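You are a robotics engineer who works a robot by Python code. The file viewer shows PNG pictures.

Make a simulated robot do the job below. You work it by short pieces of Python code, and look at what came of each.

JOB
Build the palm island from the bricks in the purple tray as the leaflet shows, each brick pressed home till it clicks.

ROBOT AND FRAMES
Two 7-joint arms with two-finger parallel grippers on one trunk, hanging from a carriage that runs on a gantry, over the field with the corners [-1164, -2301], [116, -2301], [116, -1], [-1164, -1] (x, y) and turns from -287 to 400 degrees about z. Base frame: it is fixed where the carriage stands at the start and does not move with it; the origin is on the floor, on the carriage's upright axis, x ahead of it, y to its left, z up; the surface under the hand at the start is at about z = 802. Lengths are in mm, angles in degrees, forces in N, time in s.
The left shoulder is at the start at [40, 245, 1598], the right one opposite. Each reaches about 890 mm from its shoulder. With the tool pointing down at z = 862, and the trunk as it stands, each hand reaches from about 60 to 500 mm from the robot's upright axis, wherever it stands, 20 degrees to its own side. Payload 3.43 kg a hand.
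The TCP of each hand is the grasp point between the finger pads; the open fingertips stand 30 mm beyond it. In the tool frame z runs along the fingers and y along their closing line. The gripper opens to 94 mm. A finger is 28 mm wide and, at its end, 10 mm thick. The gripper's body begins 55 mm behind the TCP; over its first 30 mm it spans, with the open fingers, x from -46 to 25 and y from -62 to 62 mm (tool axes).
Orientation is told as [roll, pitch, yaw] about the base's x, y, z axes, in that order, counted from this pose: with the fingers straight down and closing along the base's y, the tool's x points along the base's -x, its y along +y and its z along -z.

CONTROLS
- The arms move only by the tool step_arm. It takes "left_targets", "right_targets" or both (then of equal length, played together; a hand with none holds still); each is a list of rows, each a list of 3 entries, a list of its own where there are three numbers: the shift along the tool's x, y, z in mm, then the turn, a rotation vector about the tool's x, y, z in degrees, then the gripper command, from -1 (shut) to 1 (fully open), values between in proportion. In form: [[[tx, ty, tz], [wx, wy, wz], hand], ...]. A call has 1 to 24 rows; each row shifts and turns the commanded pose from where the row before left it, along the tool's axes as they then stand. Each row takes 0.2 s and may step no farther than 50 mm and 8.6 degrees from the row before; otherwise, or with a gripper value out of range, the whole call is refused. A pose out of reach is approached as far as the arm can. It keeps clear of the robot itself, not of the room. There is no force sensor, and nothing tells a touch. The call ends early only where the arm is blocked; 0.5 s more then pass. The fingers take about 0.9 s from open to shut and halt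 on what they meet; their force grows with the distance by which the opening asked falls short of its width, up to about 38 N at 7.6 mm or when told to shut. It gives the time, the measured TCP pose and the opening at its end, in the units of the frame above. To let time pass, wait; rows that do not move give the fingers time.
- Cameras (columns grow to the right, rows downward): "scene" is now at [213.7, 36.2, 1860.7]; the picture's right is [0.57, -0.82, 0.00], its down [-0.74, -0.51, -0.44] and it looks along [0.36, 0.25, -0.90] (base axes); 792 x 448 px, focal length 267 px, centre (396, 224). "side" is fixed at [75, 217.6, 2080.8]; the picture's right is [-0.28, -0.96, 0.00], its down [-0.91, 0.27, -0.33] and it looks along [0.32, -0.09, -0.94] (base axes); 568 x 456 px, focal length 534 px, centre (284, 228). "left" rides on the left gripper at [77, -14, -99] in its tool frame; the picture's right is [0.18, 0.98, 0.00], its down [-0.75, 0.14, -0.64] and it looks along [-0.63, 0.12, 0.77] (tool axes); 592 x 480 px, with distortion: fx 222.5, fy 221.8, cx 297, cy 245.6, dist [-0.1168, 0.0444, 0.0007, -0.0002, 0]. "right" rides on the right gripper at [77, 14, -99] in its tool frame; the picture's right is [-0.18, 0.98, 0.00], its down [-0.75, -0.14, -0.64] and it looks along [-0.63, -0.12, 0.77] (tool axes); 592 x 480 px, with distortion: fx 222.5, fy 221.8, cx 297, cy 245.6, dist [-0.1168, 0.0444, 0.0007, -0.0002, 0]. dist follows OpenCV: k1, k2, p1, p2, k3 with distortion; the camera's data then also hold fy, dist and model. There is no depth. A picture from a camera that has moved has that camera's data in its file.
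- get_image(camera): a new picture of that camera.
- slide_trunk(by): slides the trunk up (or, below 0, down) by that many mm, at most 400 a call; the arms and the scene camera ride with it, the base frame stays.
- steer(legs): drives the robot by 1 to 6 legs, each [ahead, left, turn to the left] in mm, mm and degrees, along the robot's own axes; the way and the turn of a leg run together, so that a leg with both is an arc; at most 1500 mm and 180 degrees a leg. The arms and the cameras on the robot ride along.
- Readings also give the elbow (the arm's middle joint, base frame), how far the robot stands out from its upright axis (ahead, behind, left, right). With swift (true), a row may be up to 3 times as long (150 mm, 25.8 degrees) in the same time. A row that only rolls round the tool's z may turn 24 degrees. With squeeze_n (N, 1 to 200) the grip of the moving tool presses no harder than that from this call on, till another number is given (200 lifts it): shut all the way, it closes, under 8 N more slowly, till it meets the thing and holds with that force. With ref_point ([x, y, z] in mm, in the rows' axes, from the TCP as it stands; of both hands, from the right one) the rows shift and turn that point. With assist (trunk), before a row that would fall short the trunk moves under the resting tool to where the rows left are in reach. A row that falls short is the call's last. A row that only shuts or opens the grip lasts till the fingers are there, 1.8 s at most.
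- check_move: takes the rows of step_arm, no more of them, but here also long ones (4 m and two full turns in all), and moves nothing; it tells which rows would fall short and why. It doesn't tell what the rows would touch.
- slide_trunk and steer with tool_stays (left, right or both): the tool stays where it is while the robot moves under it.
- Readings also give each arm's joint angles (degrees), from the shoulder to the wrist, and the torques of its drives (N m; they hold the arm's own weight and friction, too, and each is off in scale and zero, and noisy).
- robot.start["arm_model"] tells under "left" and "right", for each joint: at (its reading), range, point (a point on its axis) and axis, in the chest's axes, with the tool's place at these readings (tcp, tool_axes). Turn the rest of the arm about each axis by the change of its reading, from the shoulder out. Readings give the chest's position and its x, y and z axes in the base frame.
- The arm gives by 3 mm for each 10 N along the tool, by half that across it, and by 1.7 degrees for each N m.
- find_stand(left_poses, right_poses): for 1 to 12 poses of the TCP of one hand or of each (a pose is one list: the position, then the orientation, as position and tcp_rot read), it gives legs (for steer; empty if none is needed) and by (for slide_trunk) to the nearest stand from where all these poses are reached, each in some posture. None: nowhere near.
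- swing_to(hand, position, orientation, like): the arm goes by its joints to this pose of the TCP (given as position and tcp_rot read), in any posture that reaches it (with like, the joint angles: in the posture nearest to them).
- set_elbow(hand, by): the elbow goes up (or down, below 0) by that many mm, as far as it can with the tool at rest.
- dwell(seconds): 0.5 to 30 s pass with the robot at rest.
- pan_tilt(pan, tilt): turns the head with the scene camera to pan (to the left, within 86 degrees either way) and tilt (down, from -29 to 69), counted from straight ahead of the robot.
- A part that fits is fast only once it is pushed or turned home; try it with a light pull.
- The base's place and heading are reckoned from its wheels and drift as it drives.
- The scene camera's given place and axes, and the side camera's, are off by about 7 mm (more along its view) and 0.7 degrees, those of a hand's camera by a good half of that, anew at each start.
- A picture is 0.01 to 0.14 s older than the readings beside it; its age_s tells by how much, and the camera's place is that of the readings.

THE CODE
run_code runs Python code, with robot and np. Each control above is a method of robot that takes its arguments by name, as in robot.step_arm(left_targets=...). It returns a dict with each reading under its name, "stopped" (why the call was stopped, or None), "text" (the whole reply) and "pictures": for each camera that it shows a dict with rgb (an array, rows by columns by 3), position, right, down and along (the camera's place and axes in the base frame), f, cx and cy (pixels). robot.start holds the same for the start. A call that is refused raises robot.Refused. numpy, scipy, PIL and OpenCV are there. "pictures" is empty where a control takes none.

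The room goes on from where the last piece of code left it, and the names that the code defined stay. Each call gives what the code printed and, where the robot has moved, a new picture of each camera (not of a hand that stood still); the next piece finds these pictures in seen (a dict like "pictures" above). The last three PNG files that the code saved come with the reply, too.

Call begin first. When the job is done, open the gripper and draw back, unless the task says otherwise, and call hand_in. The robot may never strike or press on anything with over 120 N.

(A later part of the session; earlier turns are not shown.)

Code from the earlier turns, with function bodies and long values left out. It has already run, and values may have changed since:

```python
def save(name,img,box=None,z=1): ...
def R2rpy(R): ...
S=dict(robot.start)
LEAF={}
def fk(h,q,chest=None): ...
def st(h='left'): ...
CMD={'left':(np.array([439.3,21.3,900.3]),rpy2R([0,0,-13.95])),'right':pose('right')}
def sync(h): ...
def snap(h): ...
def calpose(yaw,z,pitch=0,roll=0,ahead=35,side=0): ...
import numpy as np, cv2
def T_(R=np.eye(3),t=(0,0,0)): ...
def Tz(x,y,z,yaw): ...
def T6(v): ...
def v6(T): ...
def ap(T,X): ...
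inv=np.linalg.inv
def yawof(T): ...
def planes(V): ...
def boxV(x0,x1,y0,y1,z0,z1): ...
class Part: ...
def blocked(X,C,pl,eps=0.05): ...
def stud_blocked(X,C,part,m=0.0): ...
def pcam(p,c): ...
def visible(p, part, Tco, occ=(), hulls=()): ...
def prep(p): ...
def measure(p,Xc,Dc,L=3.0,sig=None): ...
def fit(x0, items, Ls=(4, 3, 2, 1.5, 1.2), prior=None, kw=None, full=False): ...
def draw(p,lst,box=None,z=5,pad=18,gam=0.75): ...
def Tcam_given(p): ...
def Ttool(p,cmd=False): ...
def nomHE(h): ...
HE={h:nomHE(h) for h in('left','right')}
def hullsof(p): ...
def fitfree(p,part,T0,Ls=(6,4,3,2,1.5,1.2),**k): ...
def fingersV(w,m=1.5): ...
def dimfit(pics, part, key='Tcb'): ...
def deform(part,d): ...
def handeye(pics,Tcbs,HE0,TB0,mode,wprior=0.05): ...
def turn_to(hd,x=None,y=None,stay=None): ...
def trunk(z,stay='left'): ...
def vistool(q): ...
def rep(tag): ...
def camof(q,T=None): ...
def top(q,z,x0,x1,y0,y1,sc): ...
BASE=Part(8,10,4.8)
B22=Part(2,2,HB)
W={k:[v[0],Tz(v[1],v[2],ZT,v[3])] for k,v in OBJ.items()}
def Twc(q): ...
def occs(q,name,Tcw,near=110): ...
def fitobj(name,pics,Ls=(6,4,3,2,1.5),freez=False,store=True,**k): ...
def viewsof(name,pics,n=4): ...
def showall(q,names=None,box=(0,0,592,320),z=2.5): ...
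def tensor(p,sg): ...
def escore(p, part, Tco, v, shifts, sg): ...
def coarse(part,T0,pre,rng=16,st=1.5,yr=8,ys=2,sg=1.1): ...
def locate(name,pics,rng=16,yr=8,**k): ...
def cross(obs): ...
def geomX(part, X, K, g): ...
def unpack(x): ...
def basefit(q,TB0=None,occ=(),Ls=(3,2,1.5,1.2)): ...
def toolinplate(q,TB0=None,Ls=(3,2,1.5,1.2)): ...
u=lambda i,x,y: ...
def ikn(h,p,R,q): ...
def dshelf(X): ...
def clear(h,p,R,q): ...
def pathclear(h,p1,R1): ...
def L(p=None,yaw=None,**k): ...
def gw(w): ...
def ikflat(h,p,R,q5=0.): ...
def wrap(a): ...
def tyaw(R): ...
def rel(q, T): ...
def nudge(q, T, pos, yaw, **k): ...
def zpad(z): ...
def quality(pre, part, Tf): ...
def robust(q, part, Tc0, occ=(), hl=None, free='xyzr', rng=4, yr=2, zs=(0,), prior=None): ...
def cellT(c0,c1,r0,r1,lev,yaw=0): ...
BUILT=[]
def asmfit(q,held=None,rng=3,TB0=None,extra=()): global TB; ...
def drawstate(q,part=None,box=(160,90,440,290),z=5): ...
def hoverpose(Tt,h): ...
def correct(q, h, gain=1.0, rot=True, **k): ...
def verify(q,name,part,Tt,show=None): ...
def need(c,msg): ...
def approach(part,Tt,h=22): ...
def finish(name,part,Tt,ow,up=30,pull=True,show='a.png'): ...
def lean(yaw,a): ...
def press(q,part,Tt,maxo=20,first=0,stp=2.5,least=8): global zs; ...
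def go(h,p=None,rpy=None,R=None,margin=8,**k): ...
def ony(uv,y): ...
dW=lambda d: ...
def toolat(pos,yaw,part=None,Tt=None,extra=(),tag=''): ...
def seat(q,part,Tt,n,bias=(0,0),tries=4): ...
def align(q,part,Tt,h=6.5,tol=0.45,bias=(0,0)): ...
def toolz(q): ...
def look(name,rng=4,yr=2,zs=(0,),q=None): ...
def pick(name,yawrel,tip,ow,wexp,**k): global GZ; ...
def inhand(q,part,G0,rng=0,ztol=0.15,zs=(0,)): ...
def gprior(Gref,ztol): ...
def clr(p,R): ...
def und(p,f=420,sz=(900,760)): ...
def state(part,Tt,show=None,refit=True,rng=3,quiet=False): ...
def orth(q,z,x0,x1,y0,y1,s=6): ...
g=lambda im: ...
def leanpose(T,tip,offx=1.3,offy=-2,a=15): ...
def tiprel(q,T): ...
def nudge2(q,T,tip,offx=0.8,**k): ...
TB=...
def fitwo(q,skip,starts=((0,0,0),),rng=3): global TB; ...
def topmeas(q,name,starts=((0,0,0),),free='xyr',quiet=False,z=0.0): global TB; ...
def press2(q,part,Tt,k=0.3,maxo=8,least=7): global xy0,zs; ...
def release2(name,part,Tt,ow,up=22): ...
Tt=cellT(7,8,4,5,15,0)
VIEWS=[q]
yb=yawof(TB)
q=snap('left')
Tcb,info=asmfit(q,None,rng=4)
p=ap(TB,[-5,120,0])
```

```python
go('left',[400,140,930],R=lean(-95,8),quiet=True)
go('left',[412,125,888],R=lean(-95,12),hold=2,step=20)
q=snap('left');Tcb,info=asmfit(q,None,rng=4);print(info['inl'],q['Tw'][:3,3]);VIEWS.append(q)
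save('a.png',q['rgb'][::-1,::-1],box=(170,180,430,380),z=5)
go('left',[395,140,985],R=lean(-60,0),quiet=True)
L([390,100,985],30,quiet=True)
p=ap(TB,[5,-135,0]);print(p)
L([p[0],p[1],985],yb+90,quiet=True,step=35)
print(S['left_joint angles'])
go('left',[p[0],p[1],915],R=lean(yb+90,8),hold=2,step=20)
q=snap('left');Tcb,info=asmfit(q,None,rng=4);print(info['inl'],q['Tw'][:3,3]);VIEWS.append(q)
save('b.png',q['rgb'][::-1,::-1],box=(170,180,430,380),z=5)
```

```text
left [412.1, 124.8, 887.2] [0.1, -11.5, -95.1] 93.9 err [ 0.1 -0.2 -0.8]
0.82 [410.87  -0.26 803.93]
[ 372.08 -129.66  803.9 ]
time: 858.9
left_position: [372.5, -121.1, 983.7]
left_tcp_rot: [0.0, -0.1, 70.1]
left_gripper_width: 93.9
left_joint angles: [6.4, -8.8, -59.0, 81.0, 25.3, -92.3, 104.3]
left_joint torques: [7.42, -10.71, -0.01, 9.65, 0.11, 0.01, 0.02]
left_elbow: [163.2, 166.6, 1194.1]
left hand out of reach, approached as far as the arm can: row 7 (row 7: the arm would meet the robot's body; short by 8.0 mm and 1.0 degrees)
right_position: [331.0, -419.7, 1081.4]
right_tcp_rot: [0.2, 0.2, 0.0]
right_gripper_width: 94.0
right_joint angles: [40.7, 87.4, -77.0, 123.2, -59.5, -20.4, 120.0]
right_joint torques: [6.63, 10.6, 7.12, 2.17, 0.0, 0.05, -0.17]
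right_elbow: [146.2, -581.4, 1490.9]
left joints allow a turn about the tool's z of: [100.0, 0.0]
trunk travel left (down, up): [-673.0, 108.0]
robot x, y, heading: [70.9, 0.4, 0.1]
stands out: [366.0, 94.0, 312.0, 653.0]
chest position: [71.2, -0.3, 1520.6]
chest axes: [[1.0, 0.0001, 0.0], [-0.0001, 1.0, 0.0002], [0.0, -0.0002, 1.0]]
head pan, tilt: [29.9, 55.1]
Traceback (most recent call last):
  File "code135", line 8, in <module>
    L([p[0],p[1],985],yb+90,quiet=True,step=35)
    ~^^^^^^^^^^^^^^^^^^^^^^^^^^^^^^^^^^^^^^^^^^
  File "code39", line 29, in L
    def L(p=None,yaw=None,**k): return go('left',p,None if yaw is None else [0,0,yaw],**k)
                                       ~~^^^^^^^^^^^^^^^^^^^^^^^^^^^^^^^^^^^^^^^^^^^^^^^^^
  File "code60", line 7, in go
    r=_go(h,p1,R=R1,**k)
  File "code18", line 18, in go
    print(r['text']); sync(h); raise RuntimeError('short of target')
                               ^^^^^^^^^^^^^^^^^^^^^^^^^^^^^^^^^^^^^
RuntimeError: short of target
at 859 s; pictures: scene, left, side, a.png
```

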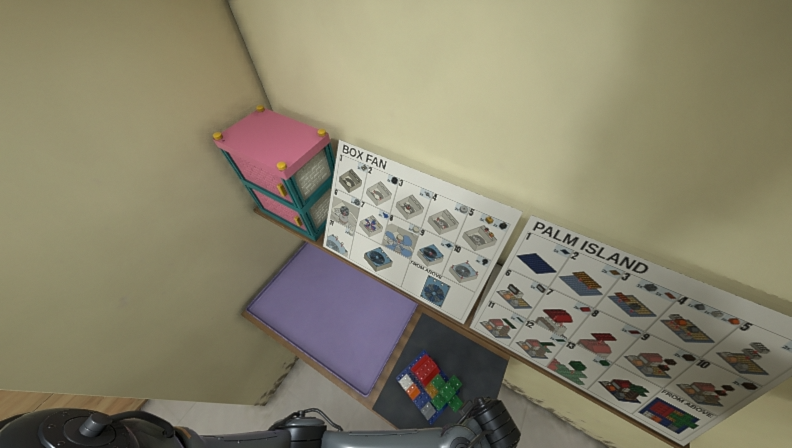

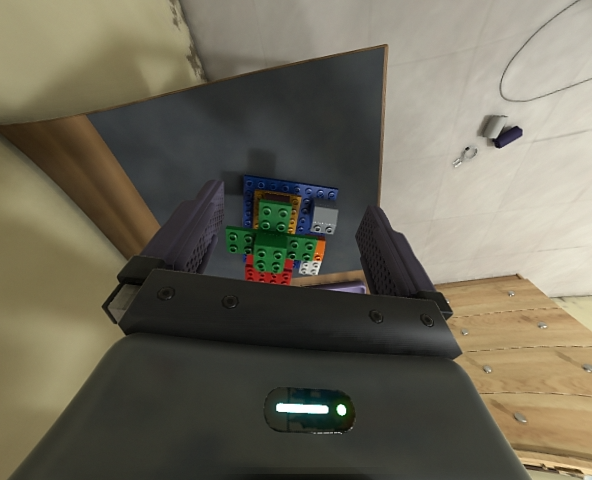

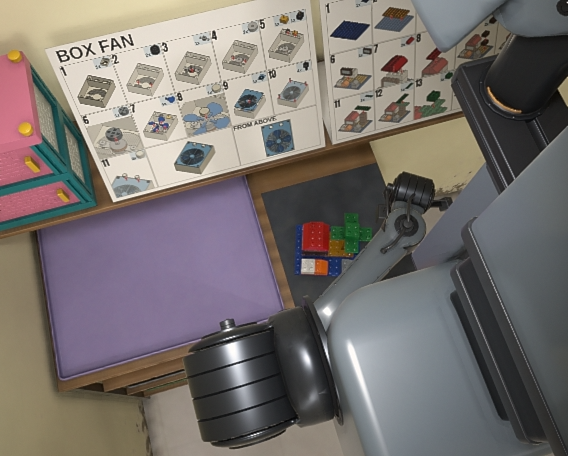

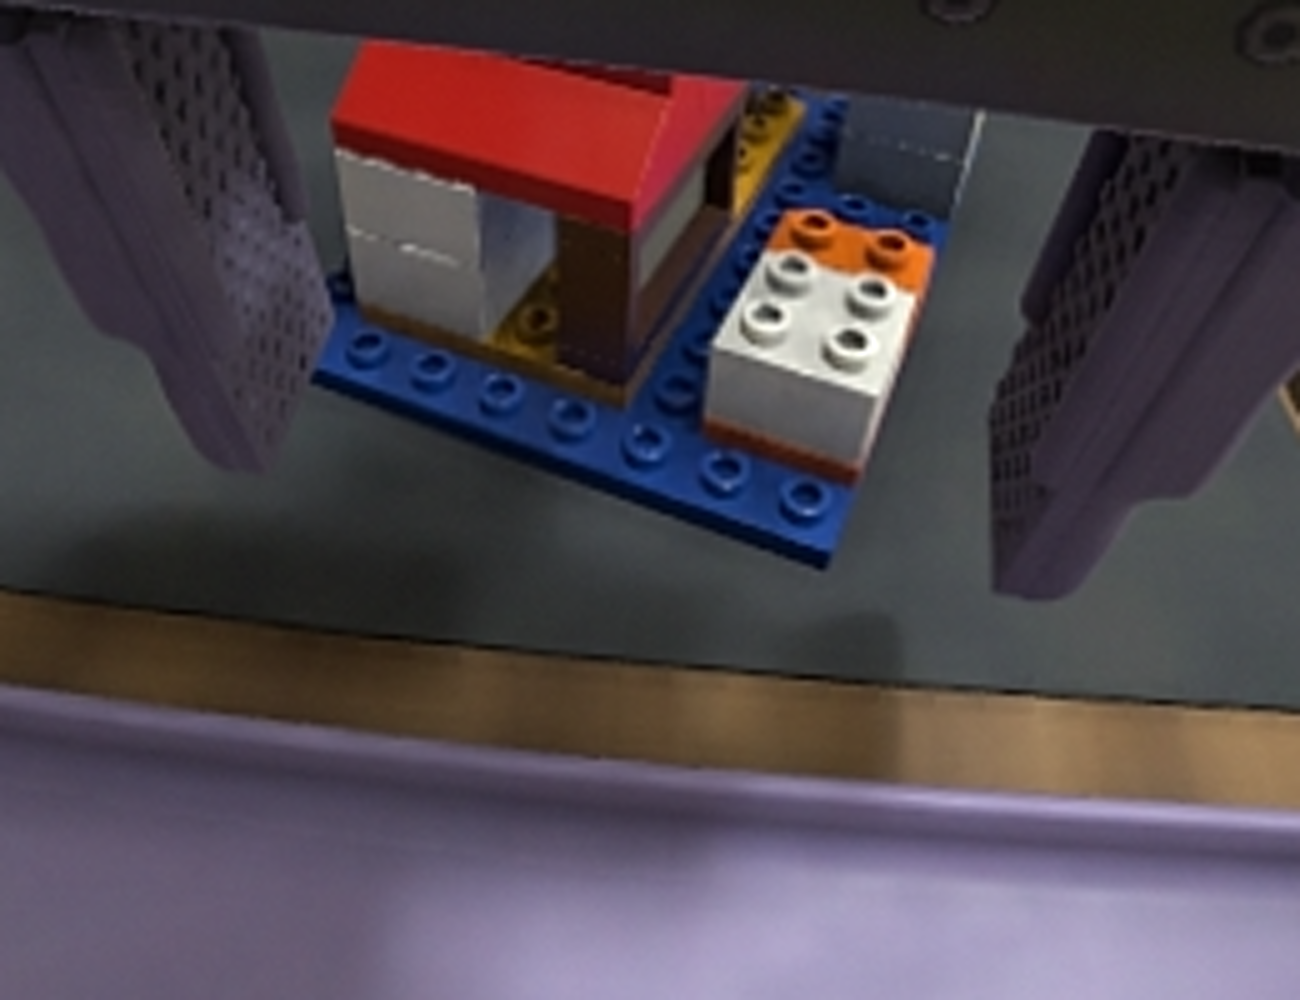

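```python
q=snap('left');Tcb,info=asmfit(q,None,rng=4);print(info['inl'],q['Tw'][:3,3]);VIEWS.append(q)
L([405,0,985],60,hold=2,quiet=True)
q=snap('left');Tcb,info=asmfit(q,None,rng=4);print(info['inl'],q['Tw'][:3,3]);VIEWS.append(q)
L([405,20,985],-20,quiet=True)
L([405,-10,975],-108,hold=2,quiet=True)
q=snap('left');Tcb,info=asmfit(q,None,rng=4);print(info['inl'],q['Tw'][:3,3]);VIEWS.append(q)
def multifit(views):
    allp=[('base',BASE,np.eye(4))]+list(BUILT)
    for n,part,Tt in allp:
        pre=[(v,[(p,v['Tcb']@T) for m,p,T in allp if m!=n],hullsof(v)) for v in views]
        pre=[(v,o,h) for v,o,h in pre if visible(v,part,v['Tcb']@Tt,o,h).sum()>8]
        if not pre: print(n,'unseen');continue
        x,info=fit(np.zeros(6),lambda x:[(v,part,v['Tcb']@T_(t=x[:3])@Tt@T6(np.r_[0,0,0,x[3:]]),o,h) for v,o,h in pre],(2,1.5,1.2,1.2),prior=lambda x:np.r_[x[:3]/5,x[3:]/5])
        print('%5s'%n,'d',x[:3].round(2),'rot',x[3:].round(2),'sd',info['sd'].round(2),'inl',info['inl'],info['n'],len(pre))
multifit(VIEWS)
```

```text
0.88 [410.79  -1.44 802.77]
0.89 [410.61   0.37 803.16]
0.87 [410.78  -0.64 803.28]
 base d [-0.06  0.03 -0.17] rot [ 0.07 -0.08 -0.01] sd [0.04 0.03 0.06 0.05 0.07 0.03] inl 0.84 2394 7
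   y1 d [-0.45  0.64  0.33] rot [-0.24  2.11 -0.07] sd [0.29 0.73 0.72 1.57 1.33 0.57] inl 0.89 72 2
   y2 d [ 0.03 -0.07  0.09] rot [ 0.21 -0.33 -0.08] sd [0.08 0.11 0.14 0.39 0.25 0.18] inl 0.84 617 6
   gb d [ 0.55 -0.01  0.01] rot [-0.97 -0.21 -0.69] sd [0.49 0.28 3.5  2.43 1.56 0.46] inl 0.92 52 5
op unseen
  w22 d [ 0.08 -0.1  -0.05] rot [-0.21  0.12  0.03] sd [0.13 0.12 0.08 0.33 0.33 0.22] inl 0.93 714 7
   os d [ 0.29 -0.1   0.16] rot [ 0.84 -0.21  0.03] sd [0.12 0.11 0.1  0.39 0.37 0.3 ] inl 0.93 566 7
   gs d [-0.04 -0.16  0.21] rot [-0.24 -0.62 -0.1 ] sd [0.12 0.09 0.1  0.39 0.3  0.23] inl 0.92 620 6
   wB d [-0.04 -0.21 -0.  ] rot [ 0.3  -0.78  0.46] sd [0.49 0.45 3.5  2.01 2.33 0.51] inl 0.89 31 3
   wA d [-0.11 -0.15 -0.  ] rot [0.66 0.35 0.24] sd [0.41 0.44 3.5  2.18 2.09 0.58] inl 0.97 30 3
  win d [ 0.2  -0.56  0.47] rot [-1.58 -0.35 -0.25] sd [0.23 0.23 0.55 0.6  0.58 0.22] inl 0.86 156 5
  rs1 d [0.19 0.13 0.38] rot [0.02 0.3  0.23] sd [0.15 0.16 0.34 0.52 1.26 0.28] inl 0.96 168 4
  rs2 d [ 0.13  0.67 -0.41] rot [ 0.75 -1.58  0.16] sd [0.16 0.14 0.32 0.45 0.99 0.22] inl 0.89 201 4
   rp d [ 0.03  0.05 -0.07] rot [ 0.15  0.13 -0.18] sd [0.06 0.09 0.1  0.23 0.44 0.13] inl 0.9 755 4
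   bB d [ 0.53 -0.34  0.01] rot [-0.34 -1.17 -1.07] sd [0.43 0.42 3.5  1.98 2.48 0.79] inl 0.93 40 4
   bC d [0.35 0.27 0.  ] rot [-0.31 -1.04  0.4 ] sd [0.61 0.67 3.5  2.61 2.9  1.69] inl 0.85 16 2
   bA d [0.02 0.26 0.  ] rot [-0.07  0.65  0.11] sd [0.98 0.87 3.5  2.45 2.41 3.11] inl 1.0 17 2
bD unseen
  gp2 d [-0.07  0.03 -0.06] rot [ 0.04 -0.16  0.07] sd [0.06 0.04 0.09 0.12 0.39 0.07] inl 0.89 815 5
  gp1 d [ 0.03 -0.06  0.02] rot [-0.24 -0.12  0.03] sd [0.05 0.06 0.07 0.11 0.32 0.06] inl 0.87 896 5
  g22 d [ 0.02 -0.02  0.15] rot [-0.05  0.09 -0.27] sd [0.14 0.15 0.11 0.39 0.41 0.22] inl 0.89 469 4
at 865 s; pictures: scene, left, side
```

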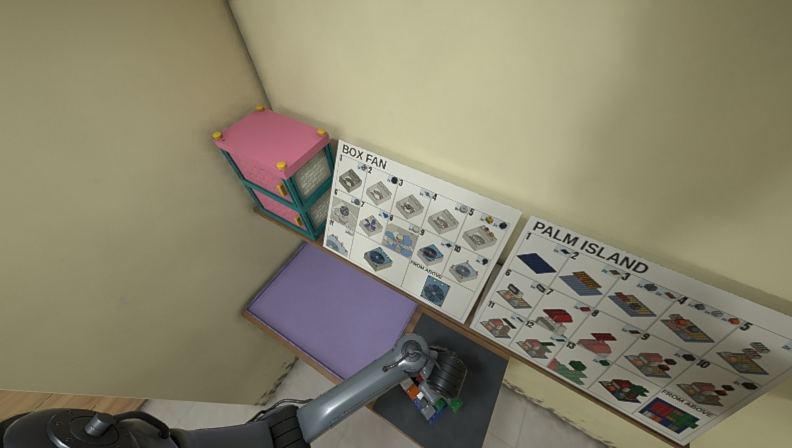

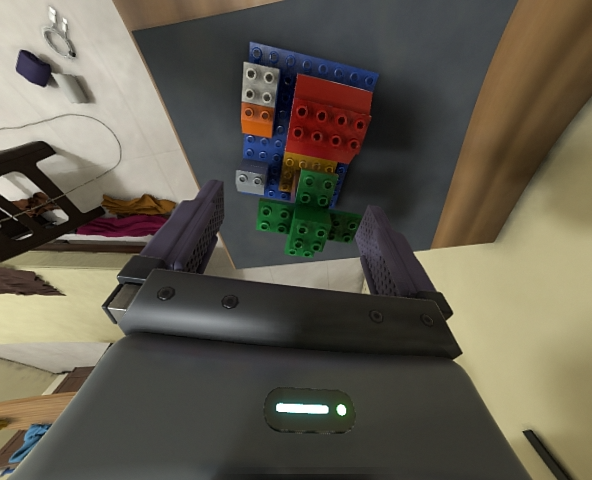

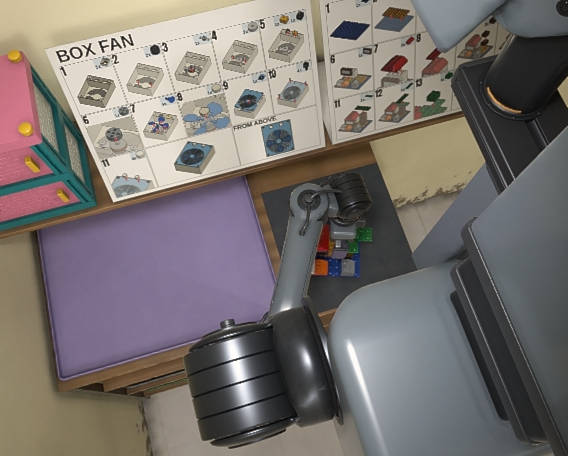

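```python
L([395,40,985],-18.5,quiet=True)
q=snap('left');asmfit(q,None,rng=3);TB0=TB.copy();yb=yawof(TB0);print(TB0[:3,3],yb)
Rl=lean(yb,15)
def tcpat(x,z): return ap(TB0,[x,0,z])-30*Rl[:,2]
p=tcpat(-95,7.5);print(p)
go('left',[p[0]+10,p[1],975],R=lean(yb,8),quiet=True)
go('left',tcpat(-92,30),R=Rl,hold=2,step=25,quiet=True)
q=snap('left');Tcb,info=asmfit(q,None,rng=4);E=inv(Tcb)@inv(HE['left']);print(info['inl'],'tip',E[:3,3]+30*E[:3,2],R2rpy(E[:3,:3]))
go('left',tcpat(-85,8.5),R=Rl,hold=2,step=8,quiet=True)
q=snap('left');Tcb,info=asmfit(q,None,rng=4);E=inv(Tcb)@inv(HE['left']);print(info['inl'],'tip',E[:3,3]+30*E[:3,2],R2rpy(E[:3,:3]))
print(S['left_joint angles'])
```

```text
[410.44  -0.1  803.9 ] -18.67531625692985
[313.09  32.8  840.38]
0.88 tip [-90.64   0.24  30.32] [  0.09 -15.2   -0.07]
0.85 tip [-84.84   0.33   9.31] [  0.03 -15.12  -0.14]
[5.4, 21.1, -72.7, 84.8, 2.3, -57.5, 53.7]
at 872 s; pictures: scene, left, side
```

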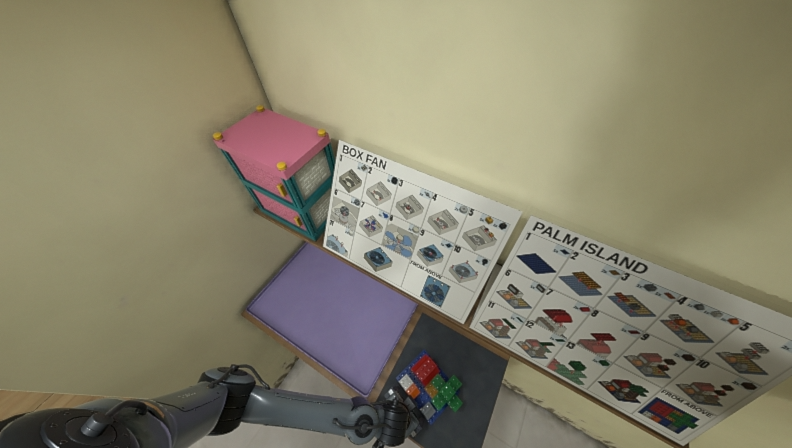

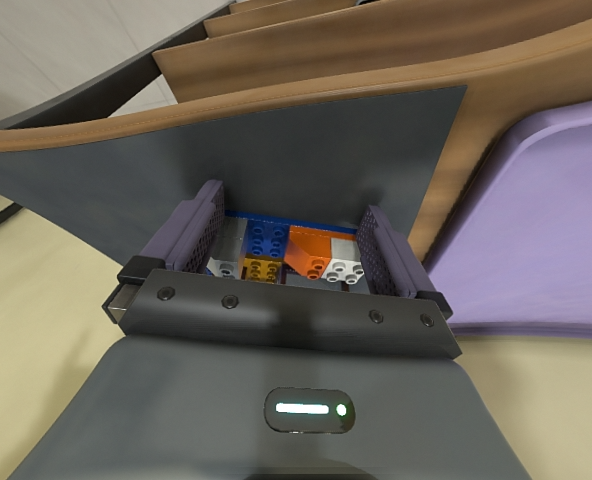

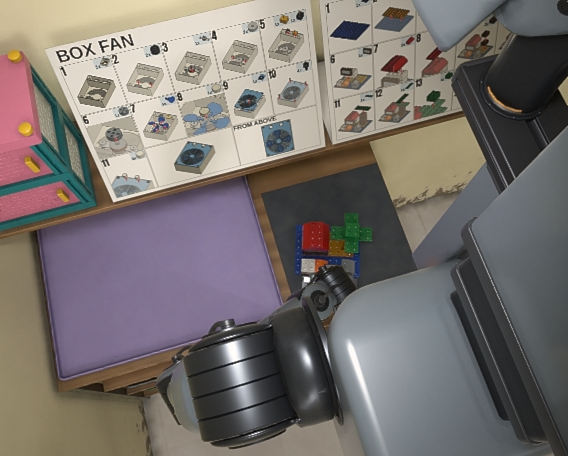

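```python
for x in (-72,-62,-53):
    go('left',tcpat(x,7.5),R=Rl,hold=2,step=2,quiet=True)
    TB=TB0@T_(t=[x+77.5,0,0])
    q=snap('left');Tcb,info=asmfit(q,None,rng=4);E=inv(Tcb)@inv(HE['left']);print(info['inl'],'tip',E[:3,3]+30*E[:3,2],R2rpy(E[:3,:3]),'base',q['Tw'][:3,3],yawof(q['Tw']),S['left_joint torques'][:4])
    need(np.linalg.norm(q['tcp']-tcpat(x,7.5))<3,'resisting')
go('left',tcpat(-75,10),R=Rl,step=6,quiet=True)
go('left',tcpat(-80,100),R=Rl,step=25,hold=2,quiet=True)
q=snap('left');Tcb,info=asmfit(q,None,rng=4);print(info['inl'],q['Tw'][:3,3],yawof(q['Tw']));VIEWS=[q]
save('a.png',q['rgb'][::-1,::-1],box=(170,180,430,380),z=5)
```

```text
0.81 tip [-76.48   0.06   8.39] [  0.05 -15.01   0.2 ] base [414.82  -2.25 804.82] -18.88934827708066 [6.93, -1.48, 2.8, 8.93]
0.82 tip [-76.95   0.65   8.7 ] [  0.03 -15.06  -0.05] base [424.18  -5.63 802.65] -18.629365799587845 [7.2, -1.7, 2.85, 8.43]
0.85 tip [-75.94  -0.13   8.14] [  0.05 -15.01   0.16] base [431.58  -7.95 803.17] -18.85043105503398 [7.66, -2.09, 2.92, 8.44]
0.86 [432.02  -7.43 804.37] -18.400011646052
at 879 s; pictures: scene, left, side, a.png
```

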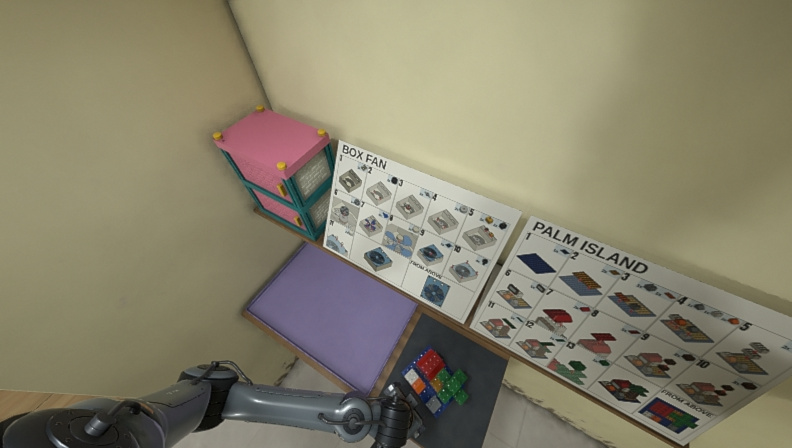

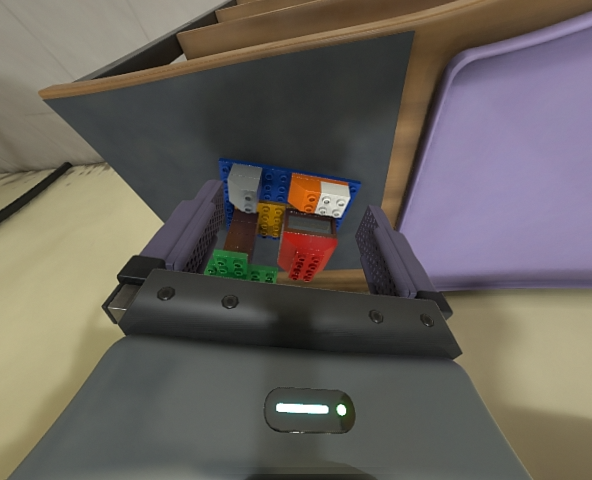

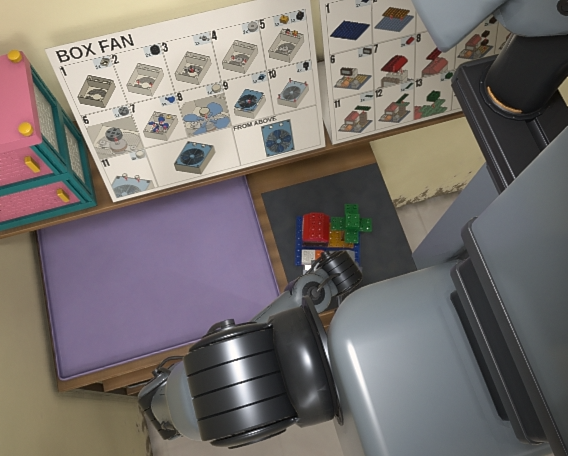

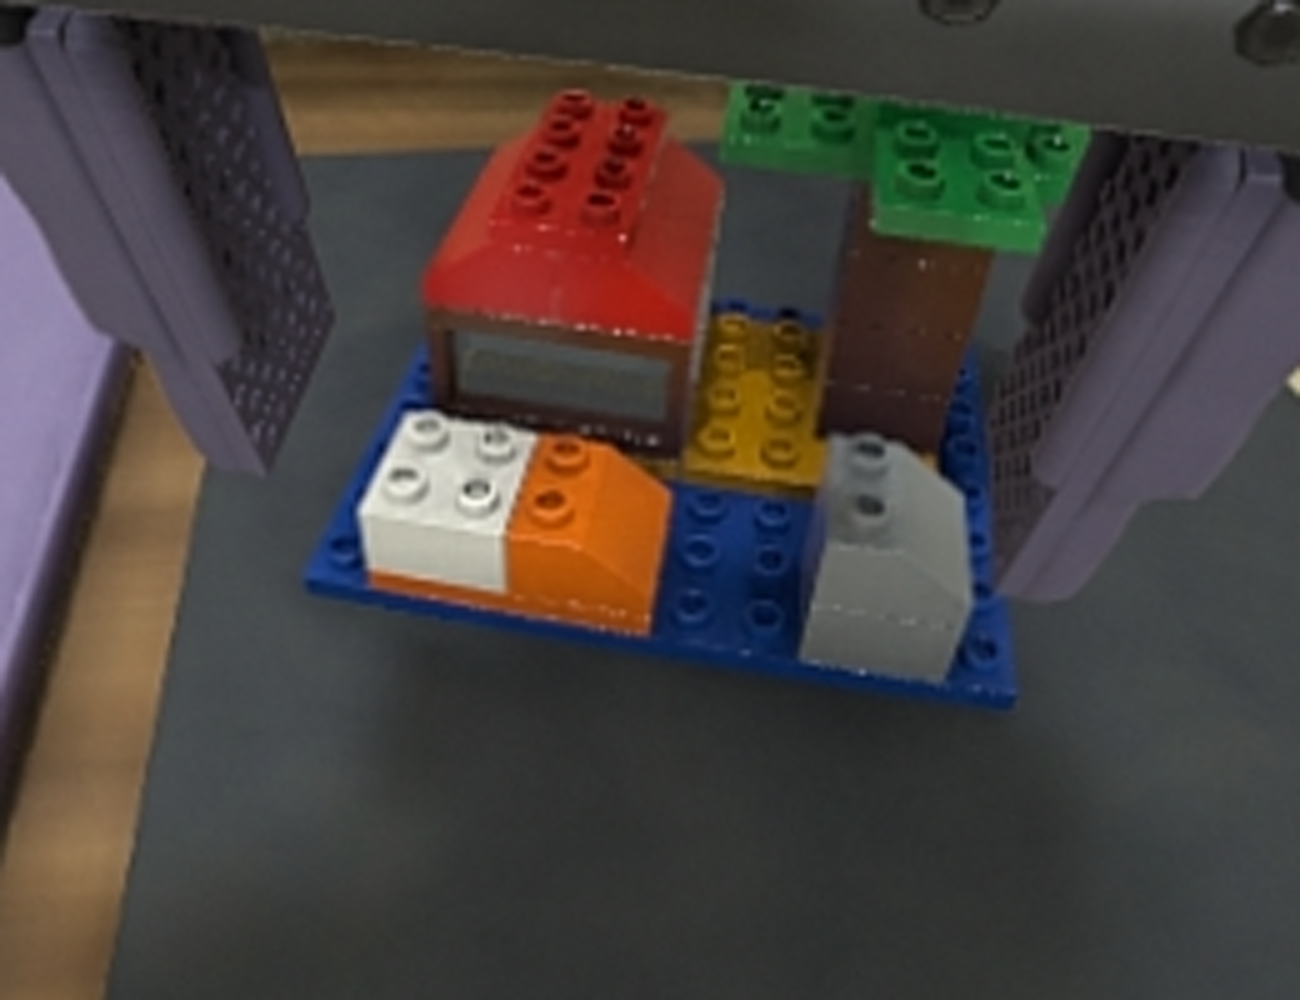

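```python
go('left',[345,20,985],R=lean(yb,5),quiet=True)
for p,y in (([415,-25,980],-18.5),([410,-5,980],-108),([405,0,985],60)):
    L(p,y,hold=2,quiet=True);q=snap('left');Tcb,info=asmfit(q,None,rng=4);print(info['inl'],q['Tw'][:3,3]);VIEWS.append(q)
multifit(VIEWS)
L([380,120,1000],0,quiet=True)
L([340,280,1020],0,g=1)
top=LEAF[(2,4)]['rgb'][::-1,::-1]
a=cv2.resize(top[300:480,20:360],None,fx=3.5,fy=3.5,interpolation=cv2.INTER_CUBIC)
b=cv2.resize(VIEWS[1]['rgb'][::-1,::-1][215:425,120:400],None,fx=3,fy=3,interpolation=cv2.INTER_CUBIC)
save('a.png',np.hstack([a[:630],b[:630]]))
```

```text
0.88 [432.46  -6.11 802.92]
0.89 [432.93  -7.84 803.59]
0.88 [433.42  -7.99 803.98]
 base d [-0.05  0.01 -0.19] rot [ 0.17 -0.18  0.01] sd [0.05 0.04 0.12 0.1  0.14 0.04] inl 0.86 1340 4
   y1 d [ 0.4   0.47 -2.83] rot [ 0.92 -0.13 -0.43] sd [0.83 0.5  1.91 3.05 3.38 0.56] inl 0.93 31 2
   y2 d [-0.3   0.02  0.03] rot [ 0.64 -0.41  0.35] sd [0.11 0.14 0.21 0.61 0.34 0.23] inl 0.79 466 4
   gb d [0.5  0.03 0.  ] rot [-0.15  0.16 -0.23] sd [0.46 0.34 3.5  2.38 1.94 0.78] inl 1.0 35 3
op unseen
  w22 d [ 0.27 -0.34 -0.03] rot [-0.79  0.85 -0.19] sd [0.18 0.19 0.15 0.5  0.53 0.28] inl 0.95 469 4
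   os d [ 0.26 -0.08  0.1 ] rot [0.53 0.02 0.13] sd [0.17 0.13 0.17 0.54 0.46 0.35] inl 0.95 371 4
   gs d [ 0.1  -0.07  0.23] rot [ 0.4  -0.23 -0.23] sd [0.14 0.11 0.16 0.46 0.33 0.26] inl 0.93 449 4
   wB d [-2.04 -0.61 -0.59] rot [ 1.5  -0.41  0.69] sd [1.99 0.46 3.25 1.55 3.38 0.8 ] inl 0.88 45 3
   wA d [ 0.02 -1.2  -0.05] rot [0.14 0.02 1.5 ] sd [3.46 0.34 3.42 1.2  3.49 0.83] inl 1.0 39 1
  win d [ 0.72 -0.32  0.01] rot [-0.74 -0.53 -0.44] sd [0.29 0.25 3.5  0.75 0.88 0.28] inl 0.77 127 4
  rs1 d [ 0.07 -0.01  0.15] rot [-0.69 -0.35 -0.15] sd [0.17 0.2  0.43 0.54 1.55 0.32] inl 0.97 183 4
  rs2 d [0.17 0.22 0.26] rot [ 0.06 -0.69  0.13] sd [0.17 0.16 0.35 0.5  1.37 0.28] inl 0.92 190 4
   rp d [ 0.06  0.11 -0.1 ] rot [ 0.01  0.28 -0.06] sd [0.07 0.09 0.12 0.25 0.5  0.14] inl 0.91 579 4
   bB d [-0.09 -0.16 -0.  ] rot [-0.15 -0.54 -1.09] sd [0.54 0.45 3.5  2.36 2.51 0.79] inl 1.0 29 2
   bC d [ 0.17 -0.14  0.  ] rot [-0.21 -0.18 -0.42] sd [0.62 0.48 3.5  2.44 2.77 1.11] inl 0.97 23 2
   bA d [-0.4  -0.01 -0.13] rot [-0.31 -0.15 -1.34] sd [0.77 0.46 1.83 2.67 2.44 1.3 ] inl 0.97 19 2
   bD d [0.32 0.1  0.01] rot [ 1.13  0.35 -0.11] sd [1.57 3.36 3.5  2.83 3.44 3.31] inl 1.0 6 1
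  gp2 d [ 0.05 -0.04 -0.07] rot [ 0.27 -0.07  0.  ] sd [0.09 0.05 0.15 0.22 0.45 0.1 ] inl 0.86 539 3
  gp1 d [-0.09 -0.04  0.09] rot [-0.12  0.12  0.03] sd [0.06 0.07 0.12 0.16 0.46 0.07] inl 0.87 524 4
  g22 d [ 0.18 -0.1   0.15] rot [-0.32 -0.69 -0.09] sd [0.15 0.16 0.13 0.45 0.42 0.25] inl 0.9 385 3
left [339.9, 279.8, 1020.2] [0.0, -0.1, 0.1] 93.9 err [-0.1 -0.2  0.2]
at 892 s; pictures: scene, left, side
```

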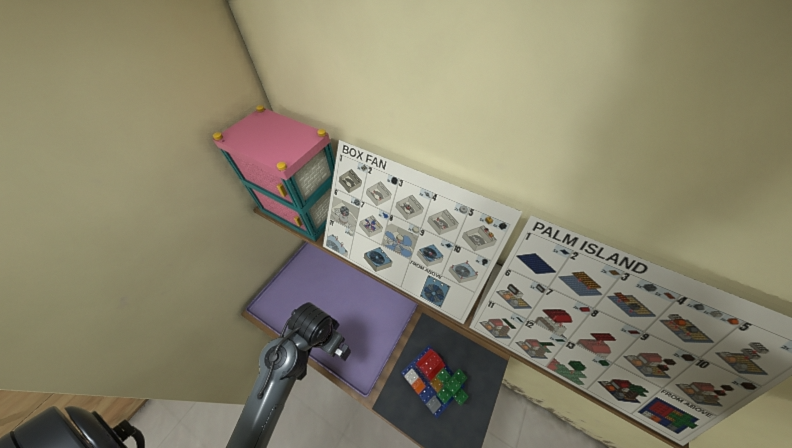

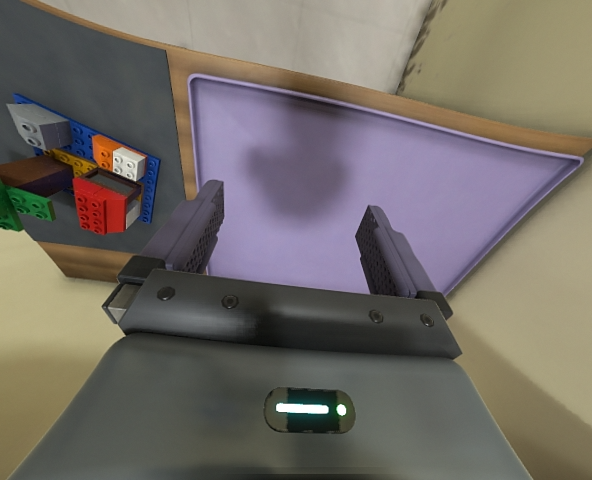

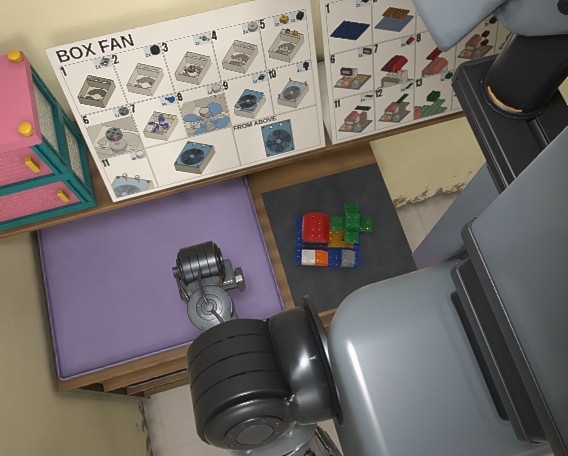

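View /workdir/runs/start0/a.png

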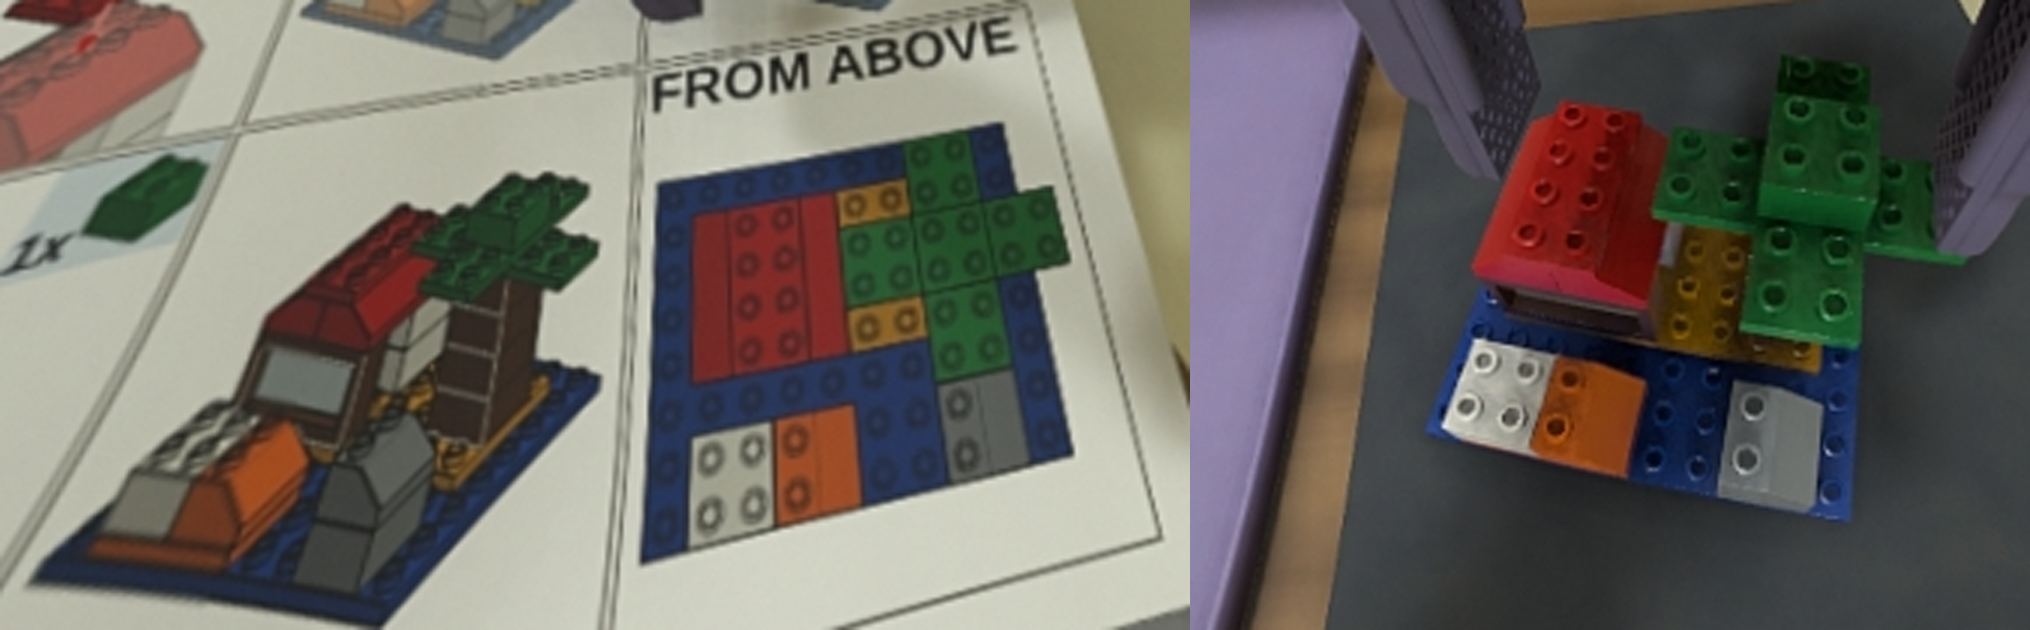

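```python
print(a.shape,b.shape,len(BUILT),list(W))
save('cmp.png',np.hstack([a[:630],b[:630]]),z=0.9)
r=robot.dwell(seconds=2);print(r['left_position'],r['left_gripper_width'],r['right_position'],r['right_gripper_width'])
```

```text
(630, 1190, 3) (630, 840, 3) 20 []
[340.2, 280.1, 1020.7] 93.9 [332.9, -419.9, 1079.9] 94.0
at 894 s; pictures: scene, side, cmp.png
```

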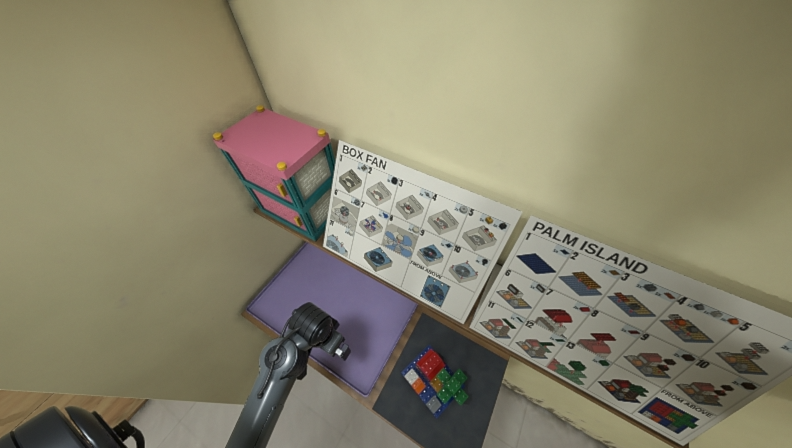

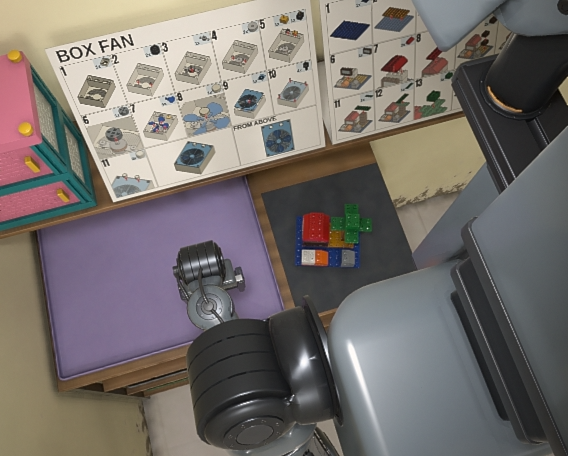

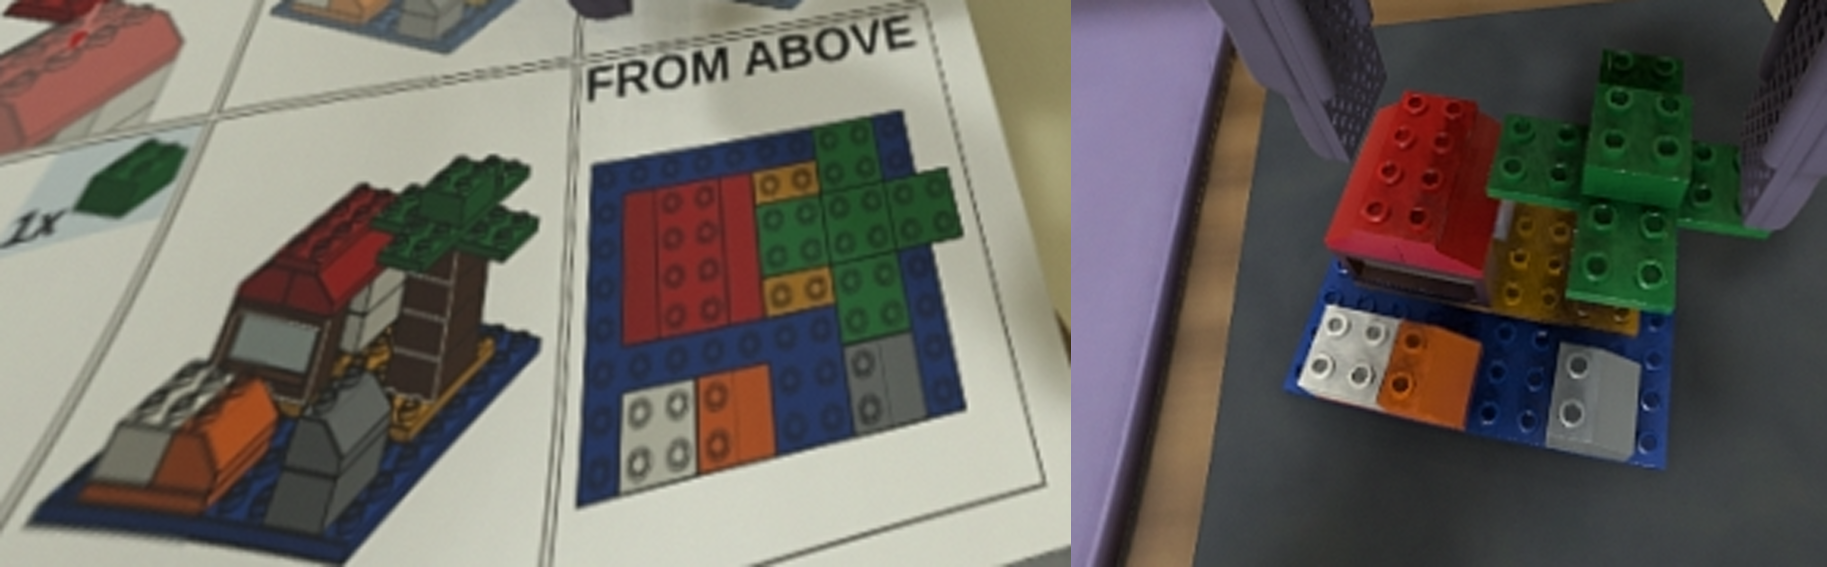

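Request:
hand_in()

```text
Handed in.
```

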